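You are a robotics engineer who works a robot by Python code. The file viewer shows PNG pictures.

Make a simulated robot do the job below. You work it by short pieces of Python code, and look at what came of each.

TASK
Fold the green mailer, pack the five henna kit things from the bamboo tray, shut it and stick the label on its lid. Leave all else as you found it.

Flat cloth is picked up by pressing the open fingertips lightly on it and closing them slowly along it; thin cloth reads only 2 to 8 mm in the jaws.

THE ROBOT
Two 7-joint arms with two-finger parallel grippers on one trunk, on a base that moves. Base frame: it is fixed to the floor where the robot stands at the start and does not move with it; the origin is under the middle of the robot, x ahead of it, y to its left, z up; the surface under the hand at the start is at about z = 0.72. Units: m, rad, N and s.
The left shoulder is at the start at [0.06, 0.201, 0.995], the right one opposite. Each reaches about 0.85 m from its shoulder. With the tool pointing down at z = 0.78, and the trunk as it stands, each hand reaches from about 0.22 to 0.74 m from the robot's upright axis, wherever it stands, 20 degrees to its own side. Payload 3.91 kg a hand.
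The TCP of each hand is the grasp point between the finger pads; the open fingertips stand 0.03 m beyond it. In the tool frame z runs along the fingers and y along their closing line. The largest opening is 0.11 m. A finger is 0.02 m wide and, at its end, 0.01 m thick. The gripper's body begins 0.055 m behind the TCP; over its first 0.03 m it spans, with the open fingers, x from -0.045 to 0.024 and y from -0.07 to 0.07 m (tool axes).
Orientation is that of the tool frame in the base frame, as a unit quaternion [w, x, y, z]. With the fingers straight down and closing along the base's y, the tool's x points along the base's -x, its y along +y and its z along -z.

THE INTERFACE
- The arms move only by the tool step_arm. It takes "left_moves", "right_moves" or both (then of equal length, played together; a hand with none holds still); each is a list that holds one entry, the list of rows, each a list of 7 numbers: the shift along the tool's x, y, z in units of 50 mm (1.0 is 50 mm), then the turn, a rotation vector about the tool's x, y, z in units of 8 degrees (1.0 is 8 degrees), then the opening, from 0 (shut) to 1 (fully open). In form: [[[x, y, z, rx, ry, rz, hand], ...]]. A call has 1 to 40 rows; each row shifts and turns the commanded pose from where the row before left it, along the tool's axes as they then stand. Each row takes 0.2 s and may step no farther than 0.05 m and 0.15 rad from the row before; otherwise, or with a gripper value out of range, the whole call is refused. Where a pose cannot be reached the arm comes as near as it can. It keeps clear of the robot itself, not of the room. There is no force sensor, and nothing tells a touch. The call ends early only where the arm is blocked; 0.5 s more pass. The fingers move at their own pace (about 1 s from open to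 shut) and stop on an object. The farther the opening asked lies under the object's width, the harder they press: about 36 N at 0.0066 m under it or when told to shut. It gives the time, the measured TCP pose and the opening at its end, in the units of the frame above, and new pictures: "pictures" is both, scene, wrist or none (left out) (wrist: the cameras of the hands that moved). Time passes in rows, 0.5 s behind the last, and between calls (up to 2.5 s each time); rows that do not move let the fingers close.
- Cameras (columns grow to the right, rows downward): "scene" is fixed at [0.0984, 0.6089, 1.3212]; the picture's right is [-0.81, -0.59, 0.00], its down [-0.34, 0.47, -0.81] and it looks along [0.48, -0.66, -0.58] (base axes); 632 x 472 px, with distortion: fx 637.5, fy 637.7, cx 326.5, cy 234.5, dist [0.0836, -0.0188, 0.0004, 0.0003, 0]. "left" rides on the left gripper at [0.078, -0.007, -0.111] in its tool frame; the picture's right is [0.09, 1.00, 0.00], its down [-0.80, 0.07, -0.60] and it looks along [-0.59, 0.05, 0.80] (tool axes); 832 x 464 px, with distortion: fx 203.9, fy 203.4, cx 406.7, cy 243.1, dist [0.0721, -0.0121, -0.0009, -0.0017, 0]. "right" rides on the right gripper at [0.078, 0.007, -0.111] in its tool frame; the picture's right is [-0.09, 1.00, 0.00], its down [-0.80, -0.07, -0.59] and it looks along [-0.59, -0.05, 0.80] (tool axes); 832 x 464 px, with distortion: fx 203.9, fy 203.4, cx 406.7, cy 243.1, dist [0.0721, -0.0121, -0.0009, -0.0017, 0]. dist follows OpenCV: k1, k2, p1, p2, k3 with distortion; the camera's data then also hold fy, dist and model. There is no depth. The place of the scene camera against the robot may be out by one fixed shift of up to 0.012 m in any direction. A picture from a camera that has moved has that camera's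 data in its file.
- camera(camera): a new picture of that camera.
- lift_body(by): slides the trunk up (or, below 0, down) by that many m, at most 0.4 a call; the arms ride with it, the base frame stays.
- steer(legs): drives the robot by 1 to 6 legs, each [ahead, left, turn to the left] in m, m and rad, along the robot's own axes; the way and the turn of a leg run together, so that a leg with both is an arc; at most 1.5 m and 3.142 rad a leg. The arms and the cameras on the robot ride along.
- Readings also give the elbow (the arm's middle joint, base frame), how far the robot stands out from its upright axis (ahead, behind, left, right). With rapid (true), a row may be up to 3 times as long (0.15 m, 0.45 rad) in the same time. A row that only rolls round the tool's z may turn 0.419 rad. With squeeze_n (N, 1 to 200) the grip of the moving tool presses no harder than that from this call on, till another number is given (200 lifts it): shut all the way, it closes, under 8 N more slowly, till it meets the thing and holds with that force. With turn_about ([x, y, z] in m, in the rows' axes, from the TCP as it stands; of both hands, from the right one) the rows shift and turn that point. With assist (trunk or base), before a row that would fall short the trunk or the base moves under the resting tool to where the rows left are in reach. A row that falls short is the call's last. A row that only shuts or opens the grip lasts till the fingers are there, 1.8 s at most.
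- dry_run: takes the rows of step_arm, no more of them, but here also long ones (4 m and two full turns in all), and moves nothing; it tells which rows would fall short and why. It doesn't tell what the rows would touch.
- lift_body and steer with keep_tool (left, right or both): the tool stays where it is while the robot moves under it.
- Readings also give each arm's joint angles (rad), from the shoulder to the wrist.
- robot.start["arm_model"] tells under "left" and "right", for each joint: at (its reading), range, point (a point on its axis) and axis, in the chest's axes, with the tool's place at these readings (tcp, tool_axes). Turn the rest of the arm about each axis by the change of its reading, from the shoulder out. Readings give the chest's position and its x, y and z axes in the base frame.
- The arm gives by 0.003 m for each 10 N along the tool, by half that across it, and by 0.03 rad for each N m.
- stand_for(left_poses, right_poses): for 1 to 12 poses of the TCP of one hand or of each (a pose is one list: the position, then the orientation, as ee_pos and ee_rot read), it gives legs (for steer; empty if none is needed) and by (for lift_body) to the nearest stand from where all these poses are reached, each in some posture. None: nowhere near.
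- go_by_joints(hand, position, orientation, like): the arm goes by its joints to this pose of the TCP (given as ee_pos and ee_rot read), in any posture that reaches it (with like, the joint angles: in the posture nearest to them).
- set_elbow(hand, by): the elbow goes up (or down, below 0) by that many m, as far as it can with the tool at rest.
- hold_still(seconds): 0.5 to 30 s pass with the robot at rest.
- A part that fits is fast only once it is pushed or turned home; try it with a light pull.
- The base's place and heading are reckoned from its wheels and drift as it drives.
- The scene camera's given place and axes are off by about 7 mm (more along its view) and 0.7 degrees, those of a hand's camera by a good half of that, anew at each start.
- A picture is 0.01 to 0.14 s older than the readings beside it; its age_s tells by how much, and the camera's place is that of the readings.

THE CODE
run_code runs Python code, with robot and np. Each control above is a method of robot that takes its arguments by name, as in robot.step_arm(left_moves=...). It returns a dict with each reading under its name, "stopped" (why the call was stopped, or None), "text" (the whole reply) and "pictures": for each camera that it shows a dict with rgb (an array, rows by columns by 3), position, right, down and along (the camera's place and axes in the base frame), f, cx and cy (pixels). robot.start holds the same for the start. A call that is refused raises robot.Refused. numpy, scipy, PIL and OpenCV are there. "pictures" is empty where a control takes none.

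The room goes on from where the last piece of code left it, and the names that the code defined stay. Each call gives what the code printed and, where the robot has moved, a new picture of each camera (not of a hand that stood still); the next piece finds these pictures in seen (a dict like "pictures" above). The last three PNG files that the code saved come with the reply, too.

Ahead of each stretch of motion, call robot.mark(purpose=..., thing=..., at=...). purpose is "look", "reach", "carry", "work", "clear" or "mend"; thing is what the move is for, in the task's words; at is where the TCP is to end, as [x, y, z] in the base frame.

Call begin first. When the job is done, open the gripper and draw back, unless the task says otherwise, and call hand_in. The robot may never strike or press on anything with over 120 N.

Request:
begin()

```text
The code runs in /workdir/runs/start0.
time: 0.0
left_ee_pos: [0.5153, -0.0203, 0.9105]
left_ee_rot: [-0.001, 0.0, 1.0, 0.001]
left_width: 0.1102
left_joint angles: [-0.546, 0.876, -0.072, 1.3, -0.276, 1.15, 0.632]
left_elbow: [0.2797, 0.1479, 1.2417]
right_ee_pos: [0.312, -0.4086, 0.8987]
right_ee_rot: [-0.001, 0.0, 1.0, 0.0]
right_width: 0.1101
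right_joint angles: [0.442, 0.086, -0.124, 2.033, -0.375, 0.867, -0.34]
right_elbow: [0.0865, -0.3289, 1.3066]
trunk travel left (down, up): [-0.439, 0.151]
robot x, y, heading: [-0.0045, -0.0006, 0.002]
stands out: [0.566, 0.287, 0.296, 0.479]
chest position: [0.0016, -0.0005, 0.9945]
chest axes: [[1.0, 0.0, -0.0017], [0.0, 1.0, 0.001], [0.0017, -0.001, 1.0]]
at 0 s; pictures: scene, right, left
```

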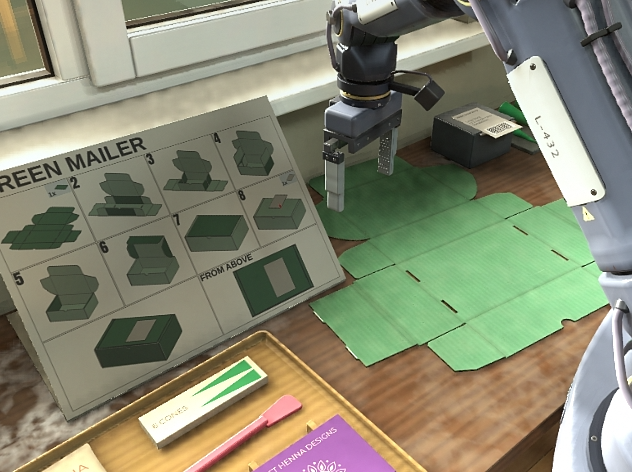

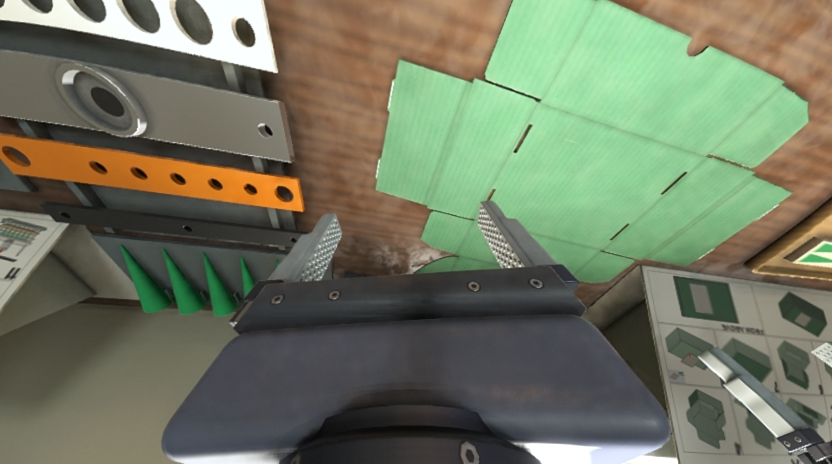

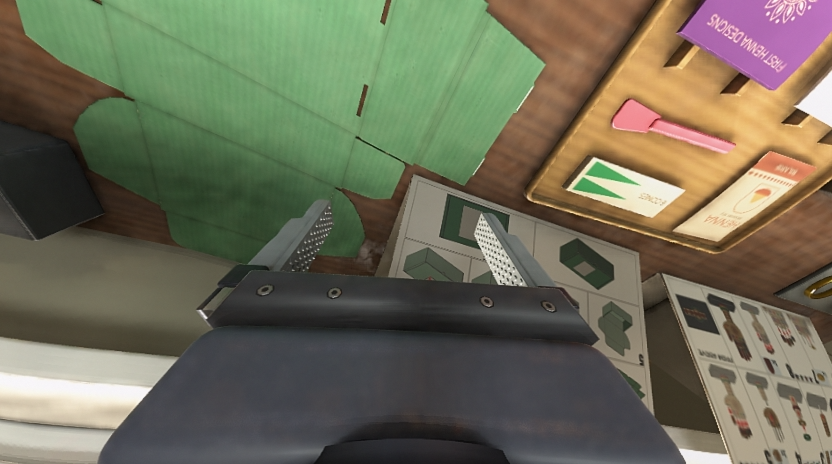

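```python
import cv2, json
from PIL import Image
s=robot.start
print(s.keys())
for k,v in s.items():
    if k not in('pictures','text'): print(k,v)
for n,p in s['pictures'].items():
    print(n,{k:v for k,v in p.items() if k!='rgb'})
def up(img,box,sc,name):
    x0,y0,x1,y1=box
    im=cv2.resize(img[y0:y1,x0:x1],None,fx=sc,fy=sc,interpolation=cv2.INTER_CUBIC)
    Image.fromarray(im).save(name)
up(s['pictures']['scene']['rgb'],(0,90,350,420),4,'a.png')
up(s['pictures']['scene']['rgb'],(290,80,632,390),4,'b.png')
```

```text
dict_keys(['stopped', 'text', 'time', 'left_ee_pos', 'left_ee_rot', 'left_width', 'left_joint angles', 'left_elbow', 'right_ee_pos', 'right_ee_rot', 'right_width', 'right_joint angles', 'right_elbow', 'trunk travel left (down, up)', 'robot x, y, heading', 'stands out', 'chest position', 'chest axes', 'pictures', 'arm_model'])
stopped None
time 0.0
left_ee_pos [0.5153, -0.0203, 0.9105]
left_ee_rot [-0.001, 0.0, 1.0, 0.001]
left_width 0.1102
left_joint angles [-0.546, 0.876, -0.072, 1.3, -0.276, 1.15, 0.632]
left_elbow [0.2797, 0.1479, 1.2417]
right_ee_pos [0.312, -0.4086, 0.8987]
right_ee_rot [-0.001, 0.0, 1.0, 0.0]
right_width 0.1101
right_joint angles [0.442, 0.086, -0.124, 2.033, -0.375, 0.867, -0.34]
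right_elbow [0.0865, -0.3289, 1.3066]
trunk travel left (down, up) [-0.439, 0.151]
robot x, y, heading [-0.0045, -0.0006, 0.002]
stands out [0.566, 0.287, 0.296, 0.479]
chest position [0.0016, -0.0005, 0.9945]
chest axes [[1.0, 0.0, -0.0017], [0.0, 1.0, 0.001], [0.0017, -0.001, 1.0]]
arm_model {'left': {'at': [-0.54559, 0.87546, -0.07191, 1.30097, -0.27629, 1.1507, 0.63146], 'range': [[-2.25147, 2.25147], [-1.46608, 2.05949], [-2.56563, 2.56563], [0.03491, 2.6529], [-2.86234, 2.86234], [-2.00713, 2.00713], [-3.00197, 3.00197]], 'point': [[0.0586, 0.1471, -0.151], [0.0583, 0.2024, 0.0001], [0.1247, 0.1868, 0.0751], [0.2798, 0.1504, 0.2501], [0.3534, 0.0966, 0.2096], [0.51, -0.0179, 0.1236], [0.5102, -0.0179, 0.0536]], 'axis': [[-0.0016, 0.3439, 0.939], [0.5194, 0.8027, -0.2931], [-0.6552, 0.1539, -0.7397], [0.4787, 0.842, -0.2488], [-0.738, 0.5394, 0.4055], [0.5903, 0.8072, 0.0006], [-0.0024, 0.001, 1.0]], 'slides': [False, False, False, False, False, False, False], 'tcp': [0.5105, -0.0181, -0.0814], 'tool_axes': [[-1.0, 0.0, -0.0024], [0.0, 1.0, -0.001], [0.0024, -0.001, -1.0]]}, 'right': {'at': [0.44104, 0.08465, -0.12339, 2.03331, -0.37559, 0.86725, -0.34086], 'range': [[-2.25147, 2.25147], [-1.46608, 2.05949], [-2.56563, 2.56563], [0.03491, 2.6529], [-2.86234, 2.86234], [-2.00713, 2.00713], [-3.00197, 3.00197]], 'point': [[0.0586, -0.1454, -0.1507], [0.0583, -0.2004, 0.0005], [0.0659, -0.2384, 0.0942], [0.0836, -0.327, 0.3129], [0.1555, -0.3526, 0.2485], [0.3083, -0.4068, 0.1117], [0.3085, -0.4069, 0.0417]], 'axis': [[0.0016, 0.3419, -0.9397], [0.4264, 0.8498, 0.3099], [0.0749, -0.3747, 0.9241], [0.5341, 0.7977, 0.2801], [0.7202, -0.2558, -0.6449], [0.3344, 0.9424, -0.0004], [0.0024, -0.0012, -1.0]], 'slides': [False, False, False, False, False, False, False], 'tcp':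 [0.3088, -0.4071, -0.0933], 'tool_axes': [[-1.0, 0.0001, -0.0024], [0.0001, 1.0, -0.0012], [0.0024, -0.0012, -1.0]]}}
scene {'position': array([0.0984, 0.6089, 1.3212]), 'right': array([-0.8077, -0.5897,  0.    ]), 'down': array([-0.3432,  0.47  , -0.8132]), 'along': array([ 0.4795, -0.6568, -0.582 ]), 'f': 637.5, 'cx': 326.5, 'cy': 234.5, 'fy': 637.7, 'dist': array([ 0.0836, -0.0188,  0.0004,  0.0003,  0.    ]), 'model': 'radial', 'age_s': 0.128}
right {'position': array([ 0.2335, -0.4017,  1.0102]), 'right': array([8.690e-02, 9.962e-01, 2.000e-04]), 'down': array([ 0.8022, -0.07  ,  0.593 ]), 'along': array([ 0.5908, -0.0513, -0.8052]), 'f': 203.9, 'cx': 406.7, 'cy': 243.1, 'fy': 203.4, 'dist': array([ 0.0721, -0.0121, -0.0009, -0.0017,  0.    ]), 'model': 'radial', 'age_s': 0.031}
left {'position': array([ 0.4365, -0.028 ,  1.0236]), 'right': array([-0.0904,  0.9959,  0.0028]), 'down': array([0.8006, 0.0709, 0.5951]), 'along': array([ 0.5924,  0.0561, -0.8037]), 'f': 203.9, 'cx': 406.7, 'cy': 243.1, 'fy': 203.4, 'dist': array([ 0.0721, -0.0121, -0.0009, -0.0017,  0.    ]), 'model': 'radial', 'age_s': 0.051}
at 0 s; pictures: a.png, b.png
```

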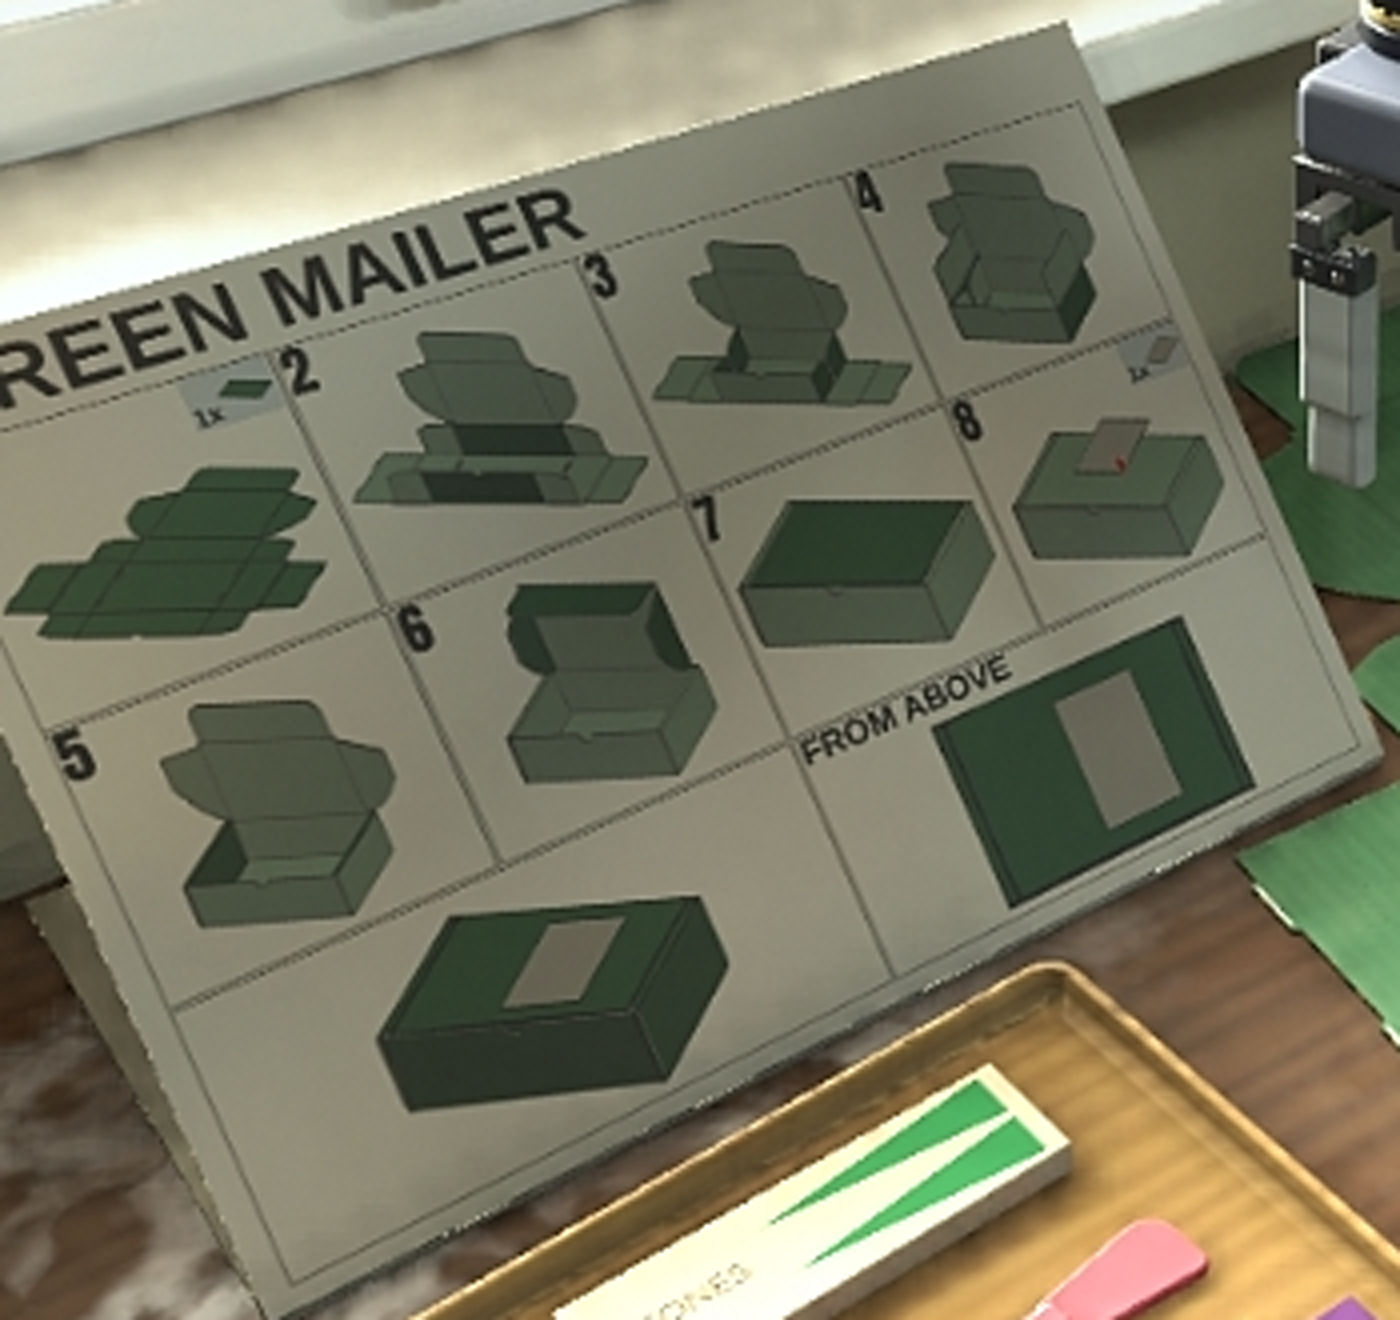

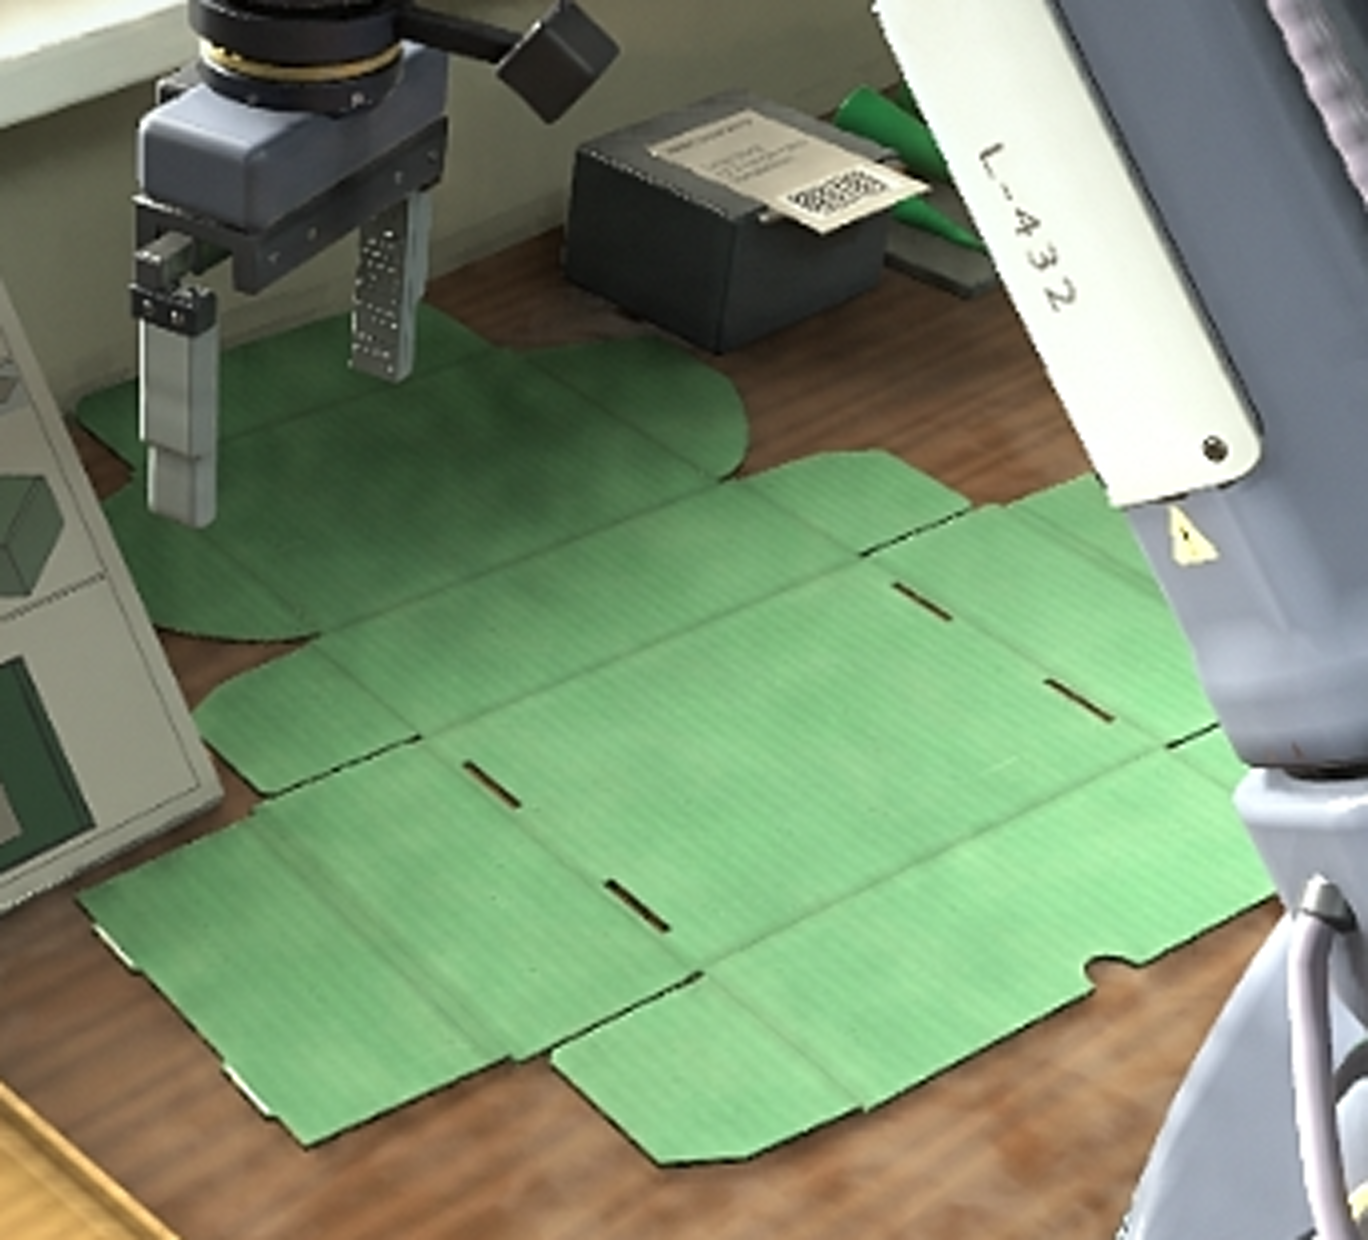

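```python
from scipy.spatial.transform import Rotation as Rot
def Kd(p):
    return np.array([[p['f'],0,p['cx']],[0,p.get('fy',p['f']),p['cy']],[0,0,1.]]),np.array(p['dist'],float)
def RC(p):
    R=np.array([p['right'],p['down'],p['along']],float)
    u,_,vt=np.linalg.svd(R); return u@vt
def proj(p,P):
    P=np.asarray(P,float); sh=P.shape[:-1]; P=P.reshape(-1,3)
    c=(P-np.array(p['position']))@RC(p).T
    z=np.maximum(c[:,2],1e-3); x=c[:,0]/z; y=c[:,1]/z
    k1,k2,p1,p2,k3=p['dist']; r2=x*x+y*y
    f=1+k1*r2+k2*r2*r2+k3*r2**3
    xd=x*f+2*p1*x*y+p2*(r2+2*x*x); yd=y*f+p1*(r2+2*y*y)+2*p2*x*y
    u=p['f']*xd+p['cx']; v=p['fy']*yd+p['cy']
    bad=(c[:,2]<1e-3)|(r2>(5.5 if p['f']<300 else 2))
    u[bad]=-1e4; v[bad]=-1e4
    return np.stack([u,v],-1).reshape(*sh,2)
def ray(p,uv):
    K,d=Kd(p)
    n=cv2.undistortPointsIter(np.array(uv,float).reshape(-1,1,2),K,d,None,None,(3,100,1e-9)).reshape(-1,2)
    r=np.c_[n,np.ones(len(n))]@RC(p)
    return r/np.linalg.norm(r,axis=1,keepdims=True)
def onz(p,uv,z):
    r=ray(p,uv); o=np.array(p['position'])
    return o+r*((z-o[2])/r[:,2])[:,None]
def tri(obs):
    A=np.zeros((3,3)); b=np.zeros(3); L=[]
    for p,uv in obs:
        r=ray(p,[uv])[0]; M=np.eye(3)-np.outer(r,r); A+=M; b+=M@p['position']; L.append((M,p['position']))
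    X=np.linalg.solve(A,b)
    return X,[float(np.linalg.norm(M@(X-o))) for M,o in L]
def top(p,z,xr,yr,res=0.0006,grid=0.05,name=None):
    xs=np.arange(xr[1],xr[0],-res); ys=np.arange(yr[1],yr[0],-res)
    Y,X=np.meshgrid(ys,xs)
    uv=proj(p,np.stack([X,Y,np.full_like(X,z)],-1)).astype(np.float32)
    im=cv2.remap(p['rgb'],uv[...,0],uv[...,1],cv2.INTER_CUBIC)
    if grid:
        o=im.copy()
        for gx in np.arange(np.ceil(xr[0]/grid)*grid,xr[1],grid):
            r=int(round((xr[1]-gx)/res)); cv2.line(o,(0,r),(im.shape[1],r),(255,255,0),1)
        for gy in np.arange(np.ceil(yr[0]/grid)*grid,yr[1],grid):
            c=int(round((yr[1]-gy)/res)); cv2.line(o,(c,0),(c,im.shape[0]),(255,255,0),1)
        im=cv2.addWeighted(im,0.7,o,0.3,0)
        for gx in np.arange(np.ceil(xr[0]/grid)*grid,xr[1],grid):
            r=int(round((xr[1]-gx)/res)); cv2.putText(im,'%.2f'%gx,(2,r-2),0,0.45,(255,255,255),1)
        for gy in np.arange(np.ceil(yr[0]/grid)*grid,yr[1],grid):
            c=int(round((yr[1]-gy)/res)); cv2.putText(im,'%.2f'%gy,(c+2,12),0,0.45,(255,255,255),1)
    if name: Image.fromarray(im).save(name)
    return im
P0=s['pictures']
for n in P0: top(P0[n],0.72,(0.1,0.85),(-0.65,0.55),0.0008,name=n+'.png')
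```

```text
at 0 s; pictures: scene.png, right.png, left.png
```

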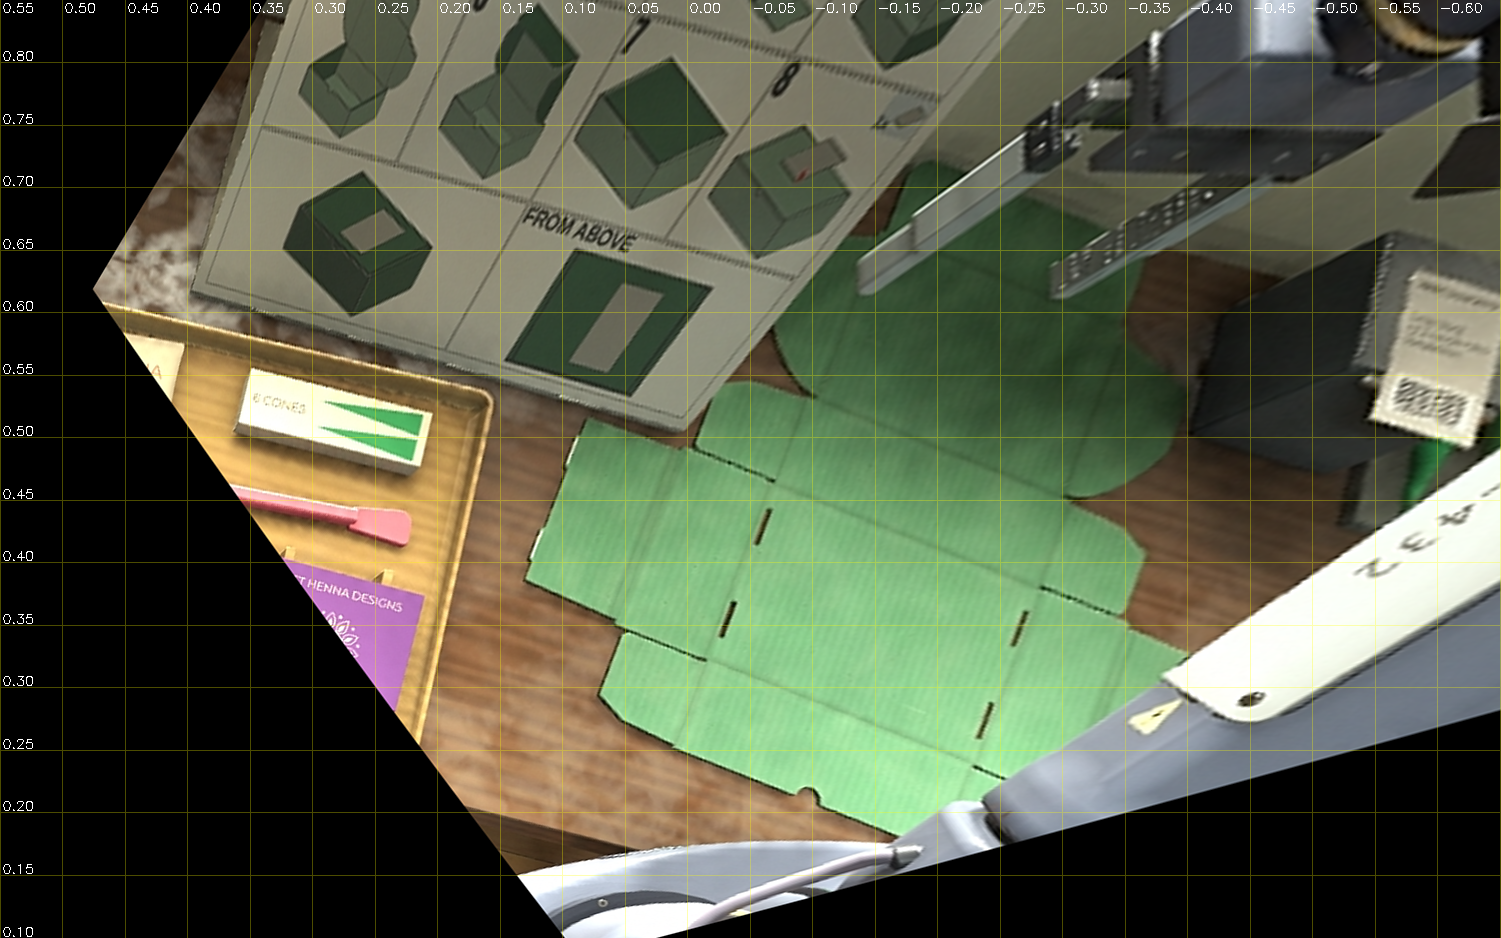

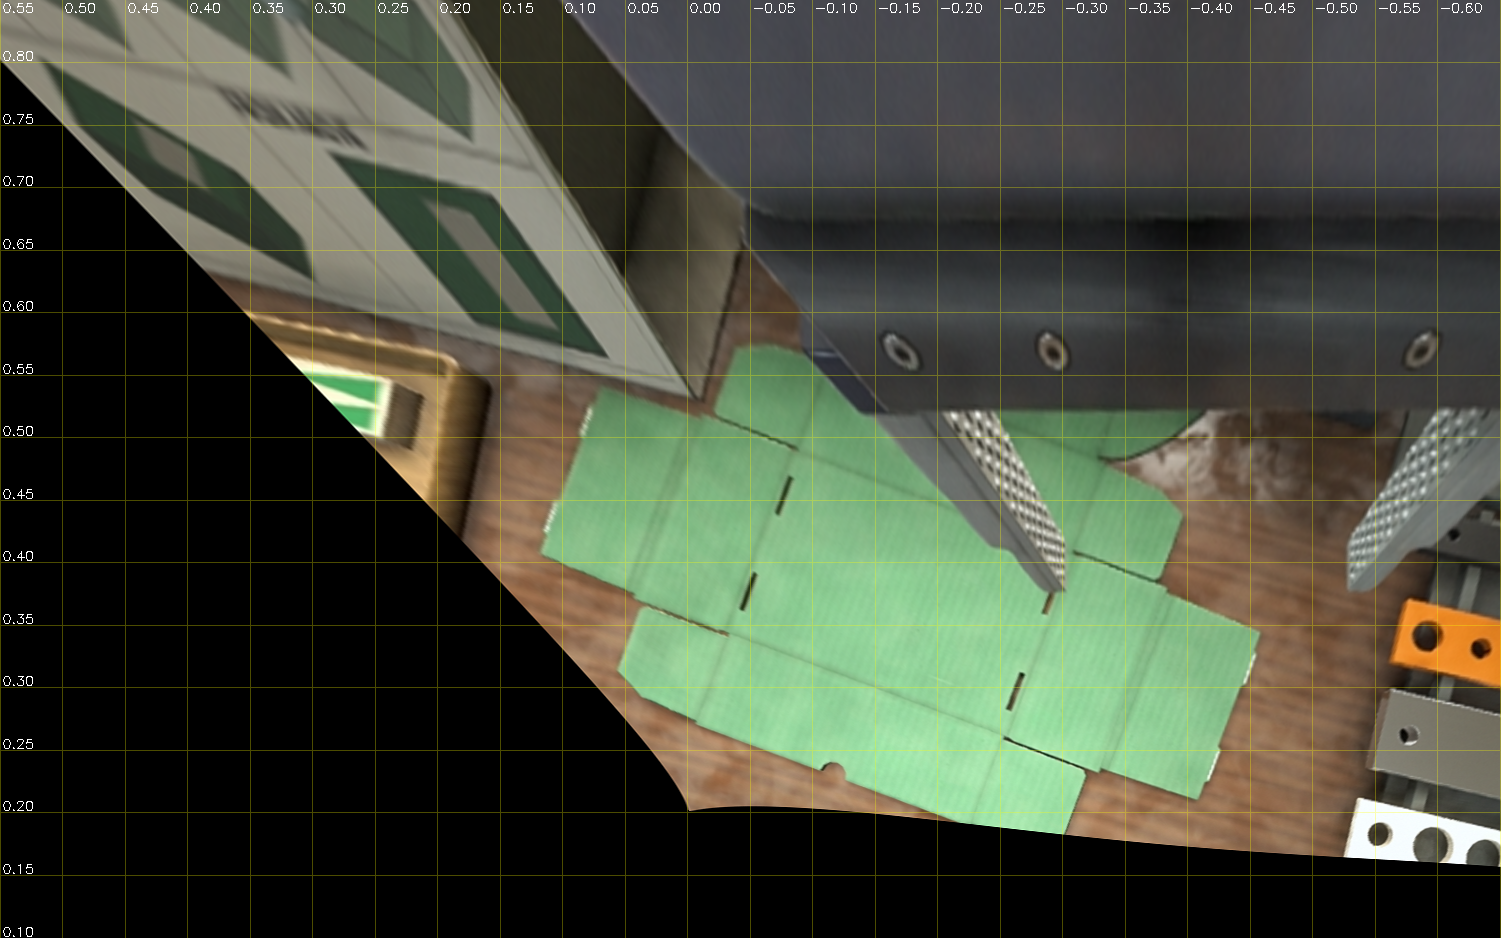

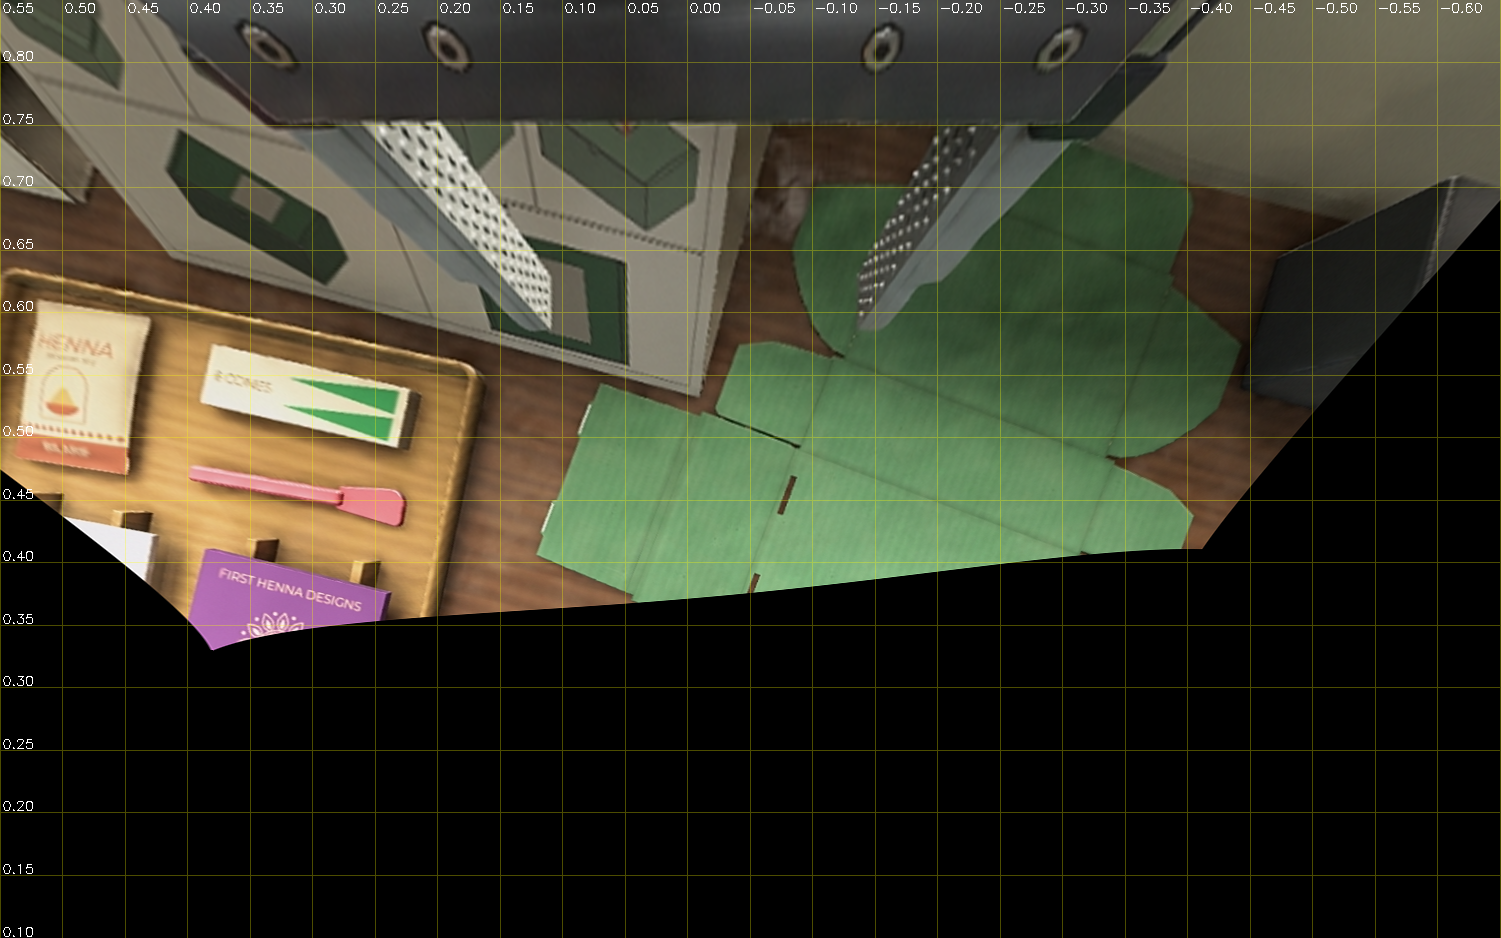

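```python
def zoom(img,box,sc,name,step=20):
    x0,y0,x1,y1=box
    M=np.array([[sc,0,-x0*sc],[0,sc,-y0*sc]],float)
    im=cv2.warpAffine(img,M,(int((x1-x0)*sc),int((y1-y0)*sc)),flags=cv2.INTER_CUBIC)
    if step:
        for gx in range(int(np.ceil(x0/step))*step,x1,step):
            c=int((gx-x0)*sc); cv2.line(im,(c,0),(c,8),(255,255,0),1); cv2.putText(im,str(gx),(c+2,20),0,0.4,(255,255,0),1)
        for gy in range(int(np.ceil(y0/step))*step,y1,step):
            r=int((gy-y0)*sc); cv2.line(im,(0,r),(8,r),(255,255,0),1); cv2.putText(im,str(gy),(10,r+4),0,0.4,(255,255,0),1)
    if name: Image.fromarray(im).save(name)
    return im
zoom(P0['right']['rgb'],(360,0,832,300),3,'a.png')
zoom(P0['left']['rgb'],(0,0,560,300),3,'b.png')
zoom(P0['scene']['rgb'],(290,140,632,390),4,'c.png')
```

```text
at 0 s; pictures: a.png, b.png, c.png
```

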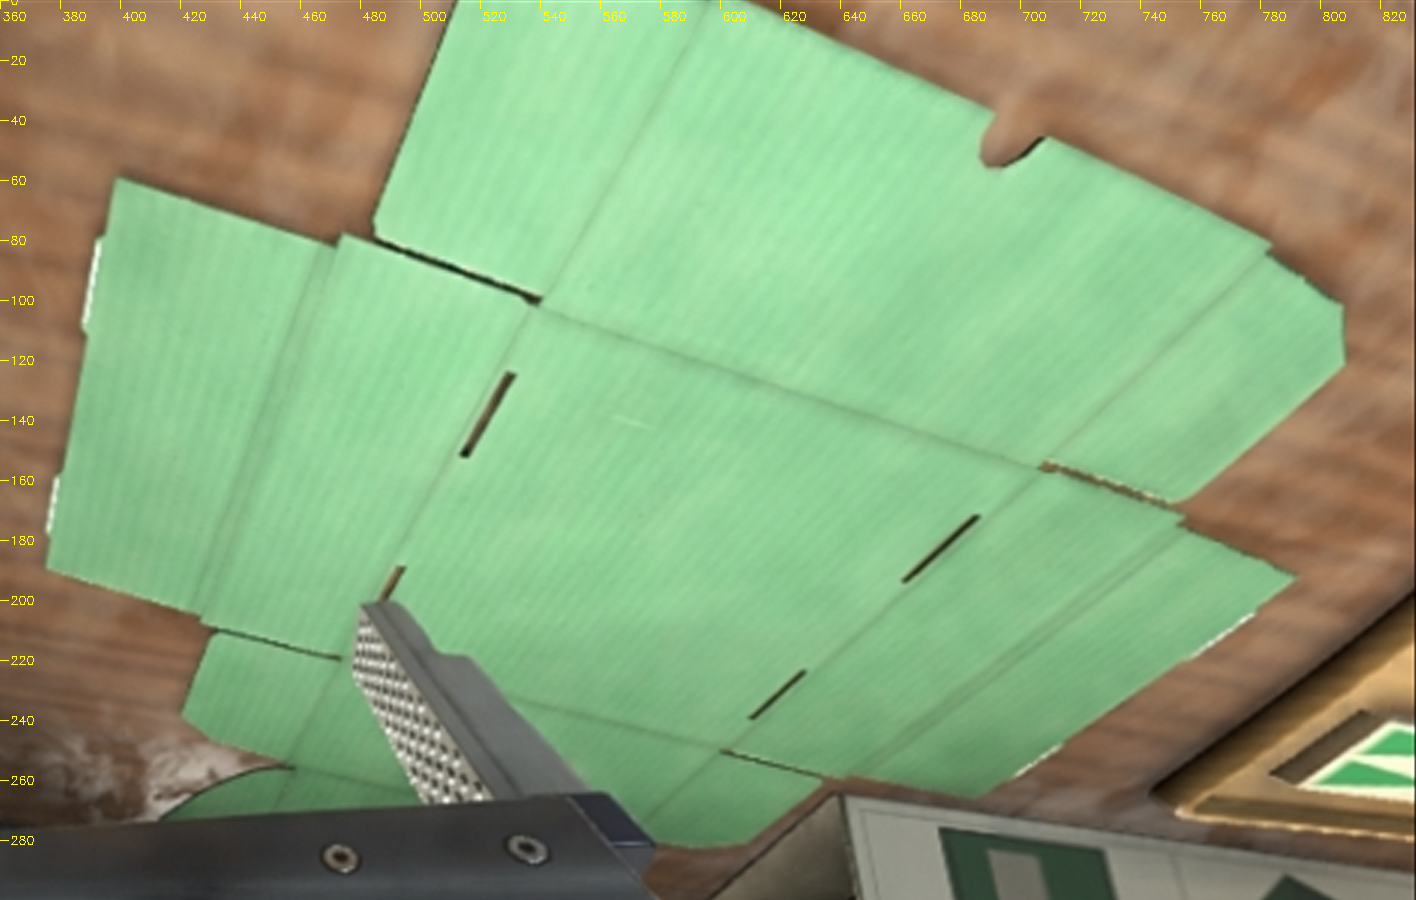

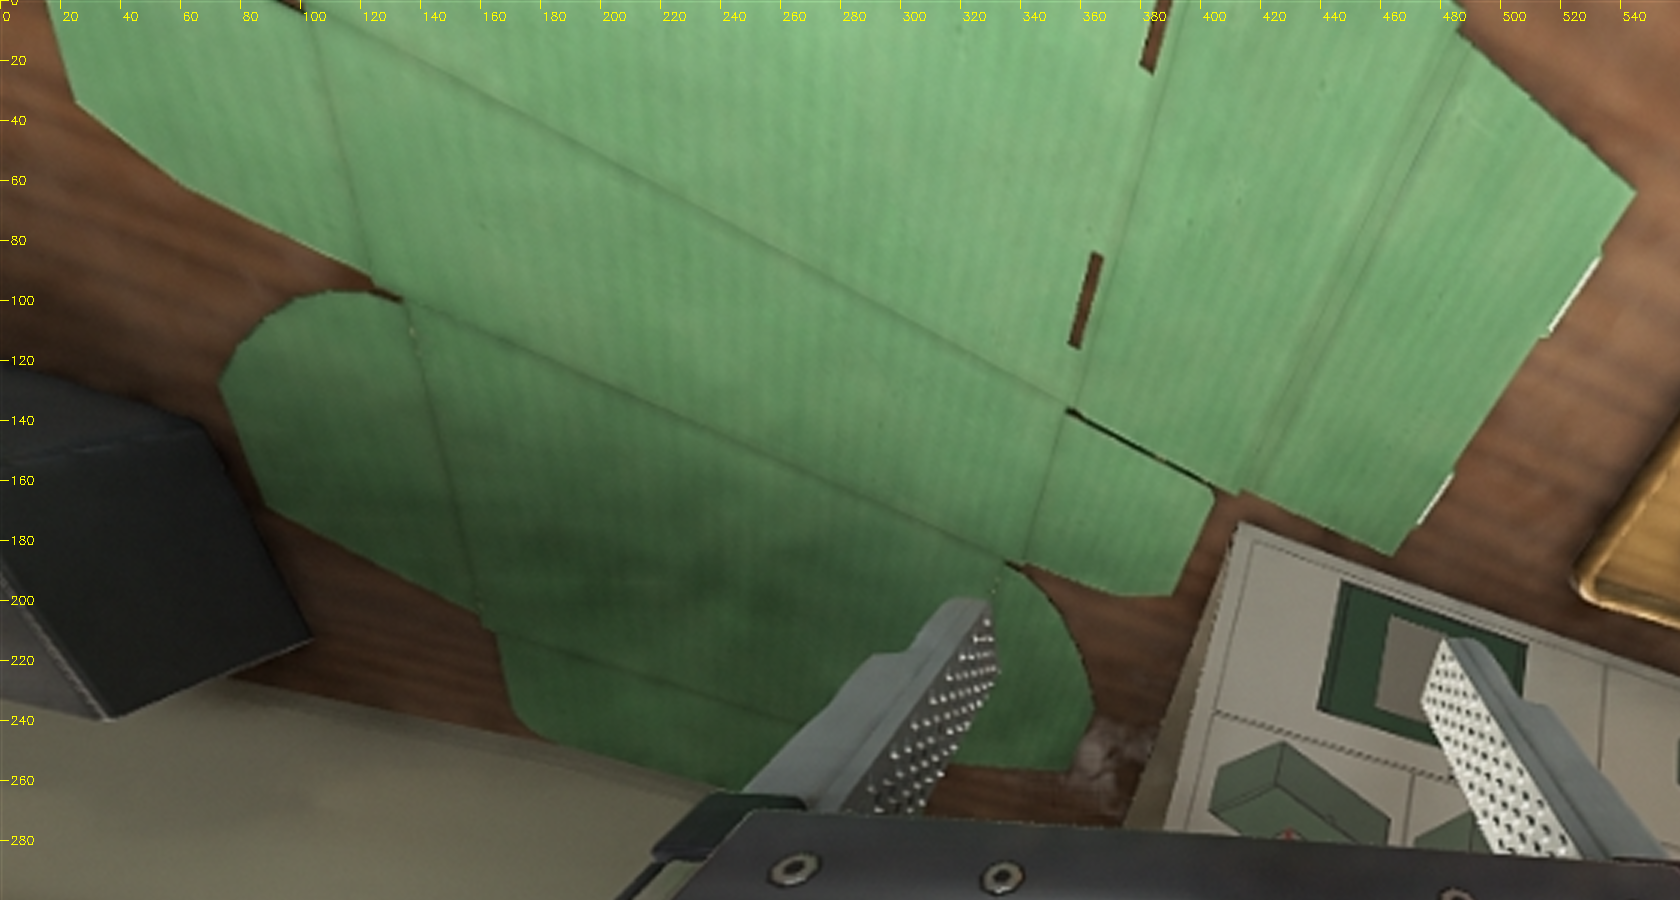

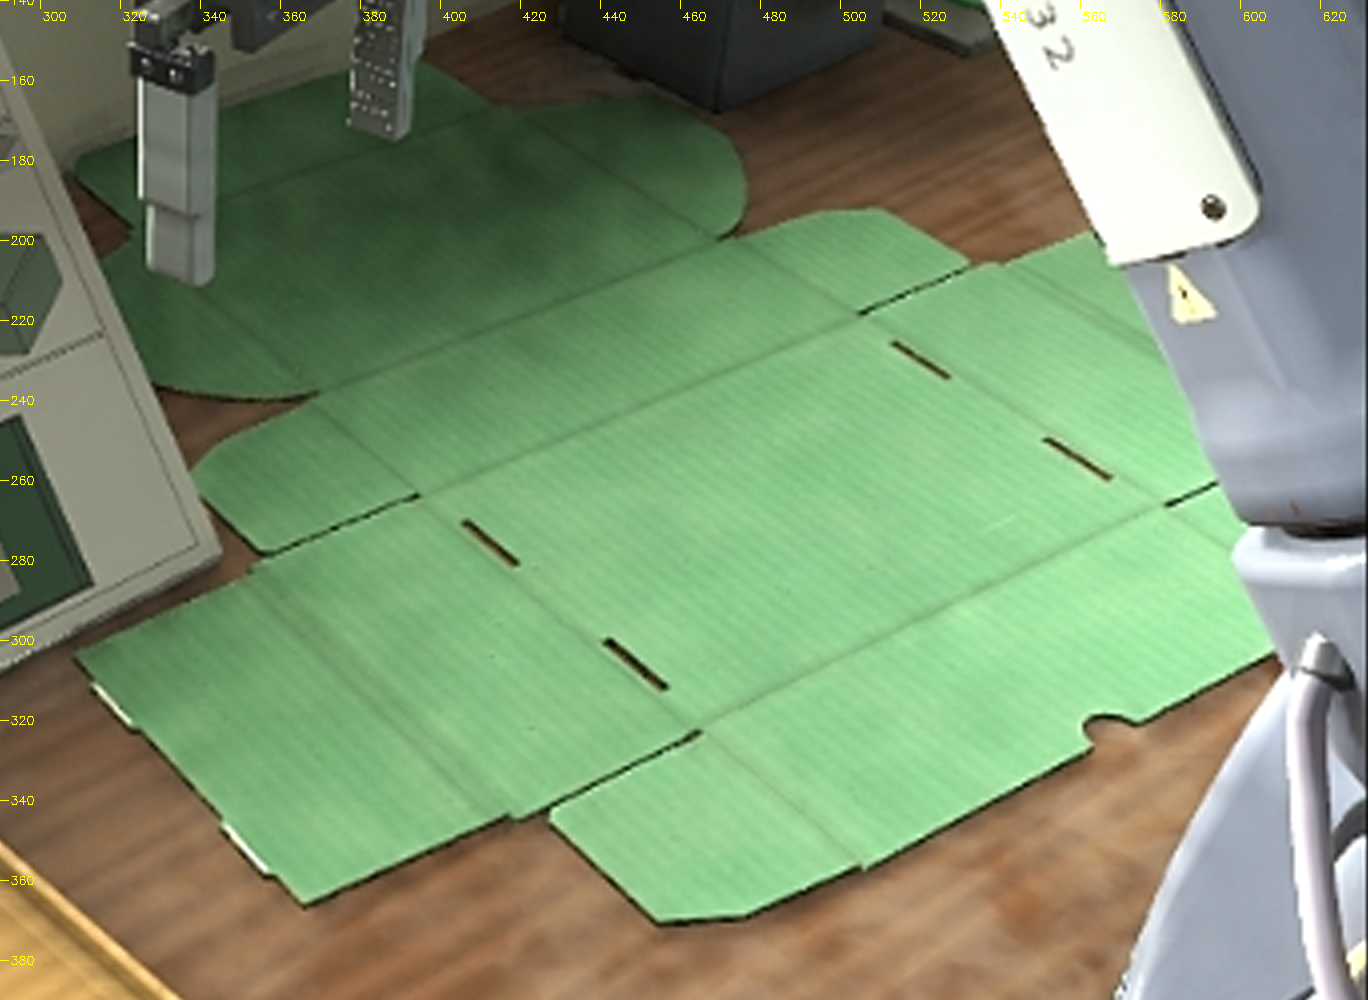

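```python
from scipy.optimize import least_squares
obsR=dict(sLBf=(805,671),sLBb=(751,718),sLFf=(978,516),sLFb=(904,582),sRFf=(512,373),sRFb=(465,456),sRBf=(402,567),cLB=(723,751),cLF=(1041,466),cRF=(540,301),cRB=(341,658),iLf=(1296,577),iLb=(978,798),iRf=(117,178),iRb=(46,569),fwL=(1272,243),nL=(1046,137),nR=(994,112),eLF1=(1342,305),eLF2=(1345,365),eRB2=(181,716),eLB2=(745,844),lR=(295,767))
obsR={k:(360+x/3,y/3) for k,(x,y) in obsR.items()}
obsL=dict(sLBf=(1097,254),sLBb=(1074,347),sLFb=(1146,70),cLB=(1068,410),cRB=(299,6),iLf=(1636,192),iLb=(1391,555),eRB2=(76,101),eLB2=(1171,595),lR=(402,299),lL=(1004,563))
obsL={k:(x/3,y/3) for k,(x,y) in obsL.items()}
obsS=dict(sLBb=(464,522),sLBf=(517,564),sLFb=(607,640),sLFf=(666,688),sRFb=(1045,439),sRFf=(1111,478),sRBb=(893,342),sRBf=(949,377),cLB=(419,495),cLF=(701,733),cRF=(1165,505),cRB=(859,314),iLf=(305,905),iLb=(73,654),fwL=(864,867),nL=(1093,747),nR=(1141,723),eLF1=(745,914),eLF2=(657,920),eRB2=(881,209),eLB2=(190,474),lR=(718,239),lL=(319,394))
obsS={k:(290+x/4,140+y/4) for k,(x,y) in obsS.items()}
def corr(p,c):
    q=dict(p); R=RC(p)
    R2=Rot.from_rotvec(c[3:6]).as_matrix()@R
    q['position']=np.array(p['position'])+R.T@c[:3]
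    q['right'],q['down'],q['along']=R2
    return q
def q2R(q): return Rot.from_quat([q[1],q[2],q[3],q[0]]).as_matrix()
def R2q(R):
    q=Rot.from_matrix(R).as_quat(); return [q[3],q[0],q[1],q[2]]
keys=sorted(set(obsR)|set(obsL)|set(obsS))
OB={'right':obsR,'left':obsL,'scene':obsS}
X0=np.array([onz(P0[[n for n in OB if k in OB[n]][0]],[[OB[n][k] for n in OB if k in OB[n]][0]],0.72)[0] for k in keys])
TL=np.array(s['left_ee_pos']); RL=q2R(s['left_ee_rot'])
fing=[(TL+RL@np.array([0,0.065,0.03]),(290+173/4,140+281/4)),(TL+RL@np.array([0,-0.055,0.03]),(290+370/4,140+134/4))]
def res(x,free=False):
    cs={n:x[6*i:6*i+6] for i,n in enumerate(OB)}; zt=x[18]; X=x[19:].reshape(-1,3); r=[]
    for n in OB:
        p=corr(P0[n],cs[n])
        idx=[keys.index(k) for k in OB[n]]
        r+=list(((proj(p,X[idx])-np.array(list(OB[n].values())))/0.5).ravel())
        sp,sr=(0.008,0.008) if n=='scene' else (0.003,0.005)
        r+=list(cs[n][:3]/sp)+list(cs[n][3:]/sr)
    p=corr(P0['scene'],cs['scene'])
    for P,uv in fing: r+=list((proj(p,P)-uv)/1.0)
    r+=list((X[:,2]-zt)/(0.01 if free else 0.0005)); r.append((zt-0.722)/0.006)
    return np.array(r)
x0=np.r_[np.zeros(18),0.722,X0.ravel()]
sol=least_squares(res,x0); x=sol.x
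np.set_printoptions(precision=4,suppress=True,linewidth=160)
print(sol.cost,x[:18].reshape(3,6),x[18])
CAL={n:x[6*i:6*i+6].copy() for i,n in enumerate(OB)}
XB=dict(zip(keys,x[19:].reshape(-1,3)))
sol2=least_squares(res,x,args=(True,)); XF=dict(zip(keys,sol2.x[19:].reshape(-1,3)))
for k in keys: print(k,XB[k],XF[k])
```

```text
19.47097968793687 [[-0.0002  0.0015 -0.0015 -0.004  -0.0008 -0.0031]
 [ 0.001  -0.0027  0.0032 -0.001   0.0022 -0.0007]
 [-0.0048 -0.0095 -0.0035 -0.0105  0.0088  0.0067]] 0.7229803545999685
cLB [ 0.4908 -0.0868  0.7229] [ 0.4909 -0.0866  0.7231]
cLF [ 0.343  -0.0312  0.7226] [ 0.3431 -0.031   0.7222]
cRB [ 0.4073 -0.3082  0.7229] [ 0.4075 -0.3079  0.7229]
cRF [ 0.2595 -0.2524  0.723 ] [ 0.2598 -0.2524  0.723 ]
eLB2 [ 0.5698 -0.0412  0.7235] [ 0.5695 -0.041   0.7249]
eLF1 [0.293  0.0377 0.7231] [0.2932 0.0376 0.723 ]
eLF2 [0.3143 0.0569 0.7232] [0.3144 0.0569 0.7232]
eRB2 [ 0.4361 -0.3954  0.723 ] [ 0.4363 -0.395   0.7231]
fwL [ 0.2714 -0.005   0.7228] [ 0.2716 -0.0049  0.7224]
iLb [0.5402 0.0682 0.7232] [0.5402 0.0684 0.7239]
iLf [0.4071 0.1182 0.7227] [0.4071 0.1185 0.7227]
iRb [ 0.3434 -0.457   0.723 ] [ 0.3437 -0.4566  0.7229]
iRf [ 0.2101 -0.4067  0.723 ] [ 0.2105 -0.4064  0.7229]
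lL [ 0.5611 -0.1222  0.7227] [ 0.5627 -0.1236  0.72  ]
lR [ 0.4828 -0.3275  0.7227] [ 0.483  -0.3274  0.7225]
nL [ 0.234  -0.1049  0.7228] [ 0.2342 -0.1049  0.7223]
nR [ 0.2257 -0.126   0.7229] [ 0.226  -0.1261  0.7226]
sLBb [ 0.468  -0.0827  0.7229] [ 0.4682 -0.0825  0.723 ]
sLBf [ 0.4385 -0.0719  0.7232] [ 0.4386 -0.0718  0.7238]
sLFb [ 0.3916 -0.0541  0.723 ] [ 0.3918 -0.054   0.7232]
sLFf [ 0.3623 -0.0429  0.7232] [ 0.3624 -0.0429  0.7235]
sRBb [ 0.3874 -0.2962  0.723 ] [ 0.3876 -0.2963  0.7229]
sRBf [ 0.3586 -0.285   0.7231] [ 0.3587 -0.2847  0.7235]
sRFb [ 0.3113 -0.2668  0.723 ] [ 0.3115 -0.2666  0.7231]
sRFf [ 0.2818 -0.2562  0.7232] [ 0.282  -0.2562  0.7236]
at 0 s; pictures: none, as the robot has not moved
```

```python
def cc(pics,n): return corr(pics[n],CAL[n])
class Fr:
    def __init__(s,x,y,th,z=0.72):
        s.o=np.array([x,y,z]); s.th=th; s.R=Rot.from_euler('z',th).as_matrix()
    def w(s,p): return s.o+np.asarray(p,float)@s.R.T
    def l(s,p): return (np.asarray(p,float)-s.o)@s.R
    def __repr__(s): return 'Fr(%.4f,%.4f,%.2fdeg,%.4f)'%(s.o[0],s.o[1],np.degrees(s.th),s.o[2])
c=(XB['cLB']+XB['cLF']+XB['cRB']+XB['cRF'])/4
d=(XB['iLf']+XB['iLb']-XB['iRf']-XB['iRb']); th=np.arctan2(d[1],d[0])-np.pi/2
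B=Fr(c[0],c[1],th,0.721); print(B)
for k in keys: print(k,B.l(XB[k])*1000)
def plane(p,F,o,e1,e2,r1,r2,res=0.0004,grid=0.02,name=None):
    # picture: up = e1, left = e2
    xs=np.arange(r1[1],r1[0],-res); ys=np.arange(r2[1],r2[0],-res)
    Y,X=np.meshgrid(ys,xs)
    Pl=np.array(o,float)+X[...,None]*np.array(e1,float)+Y[...,None]*np.array(e2,float)
    uv=proj(p,F.w(Pl)).astype(np.float32)
    im=cv2.remap(p['rgb'],uv[...,0],uv[...,1],cv2.INTER_CUBIC)
    if grid:
        o_=im.copy(); G1=np.arange(np.ceil(r1[0]/grid)*grid,r1[1],grid); G2=np.arange(np.ceil(r2[0]/grid)*grid,r2[1],grid)
        for g in G1:
            r=int(round((r1[1]-g)/res)); cv2.line(o_,(0,r),(im.shape[1],r),(255,255,0),1)
        for g in G2:
            c=int(round((r2[1]-g)/res)); cv2.line(o_,(c,0),(c,im.shape[0]),(255,255,0),1)
        im=cv2.addWeighted(im,0.8,o_,0.2,0)
        for g in G1:
            r=int(round((r1[1]-g)/res)); cv2.putText(im,'%d'%round(g*1000),(2,r-2),0,0.4,(255,255,255),1)
        for g in G2:
            c=int(round((r2[1]-g)/res)); cv2.putText(im,'%d'%round(g*1000),(c+2,12),0,0.4,(255,255,255),1)
    if name: Image.fromarray(im).save(name)
    return im
def btop(p,F,h,ar,br,res=0.0004,grid=0.02,name=None): return plane(p,F,(0,0,h),(1,0,0),(0,1,0),ar,br,res,grid,name)
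for n in P0: btop(cc(P0,n),B,0.002,(-0.24,0.42),(-0.36,0.36),0.0005,name=n+'.png')
```

```text
Fr(0.3752,-0.1697,-20.56deg,0.7210)
cLB [ 79.1555 118.1784   1.8922]
cLF [-78.7336 118.3024   1.618 ]
cRB [  78.7707 -118.3759    1.9072]
cRF [ -79.1927 -118.105     2.0148]
eLB2 [137.1863 188.6012   2.4727]
eLF1 [-149.6765  165.3012    2.0815]
eLF2 [-136.5602  190.795     2.1597]
eRB2 [ 136.3028 -190.0088    2.0036]
fwL [-154.9686  117.7553    1.7647]
iLb [ 71.0682 280.6537   2.156 ]
iLf [-71.1984 280.7337   1.7376]
iRb [  71.2104 -280.1993    1.9804]
iRf [ -71.3406 -279.953     1.9804]
lL [157.4254 109.7155   1.7185]
lR [ 156.1665 -110.0011    1.7427]
nL [-154.9388   11.0743    1.77  ]
nR [-155.2726  -11.6197    1.9333]
sLBb [ 56.4389 114.0112   1.8555]
sLBf [ 24.9535 113.7279   2.2086]
sLFb [-25.1478 113.9968   2.0234]
sLFf [-56.5661 114.1555   2.2126]
sRBb [  55.8871 -114.227     1.9804]
sRBf [  24.9412 -113.7875    2.099 ]
sRFb [ -25.7225 -113.3508    2.0093]
sRFf [ -57.0173 -113.7941    2.194 ]
at 0 s; pictures: scene.png, right.png, left.png
```

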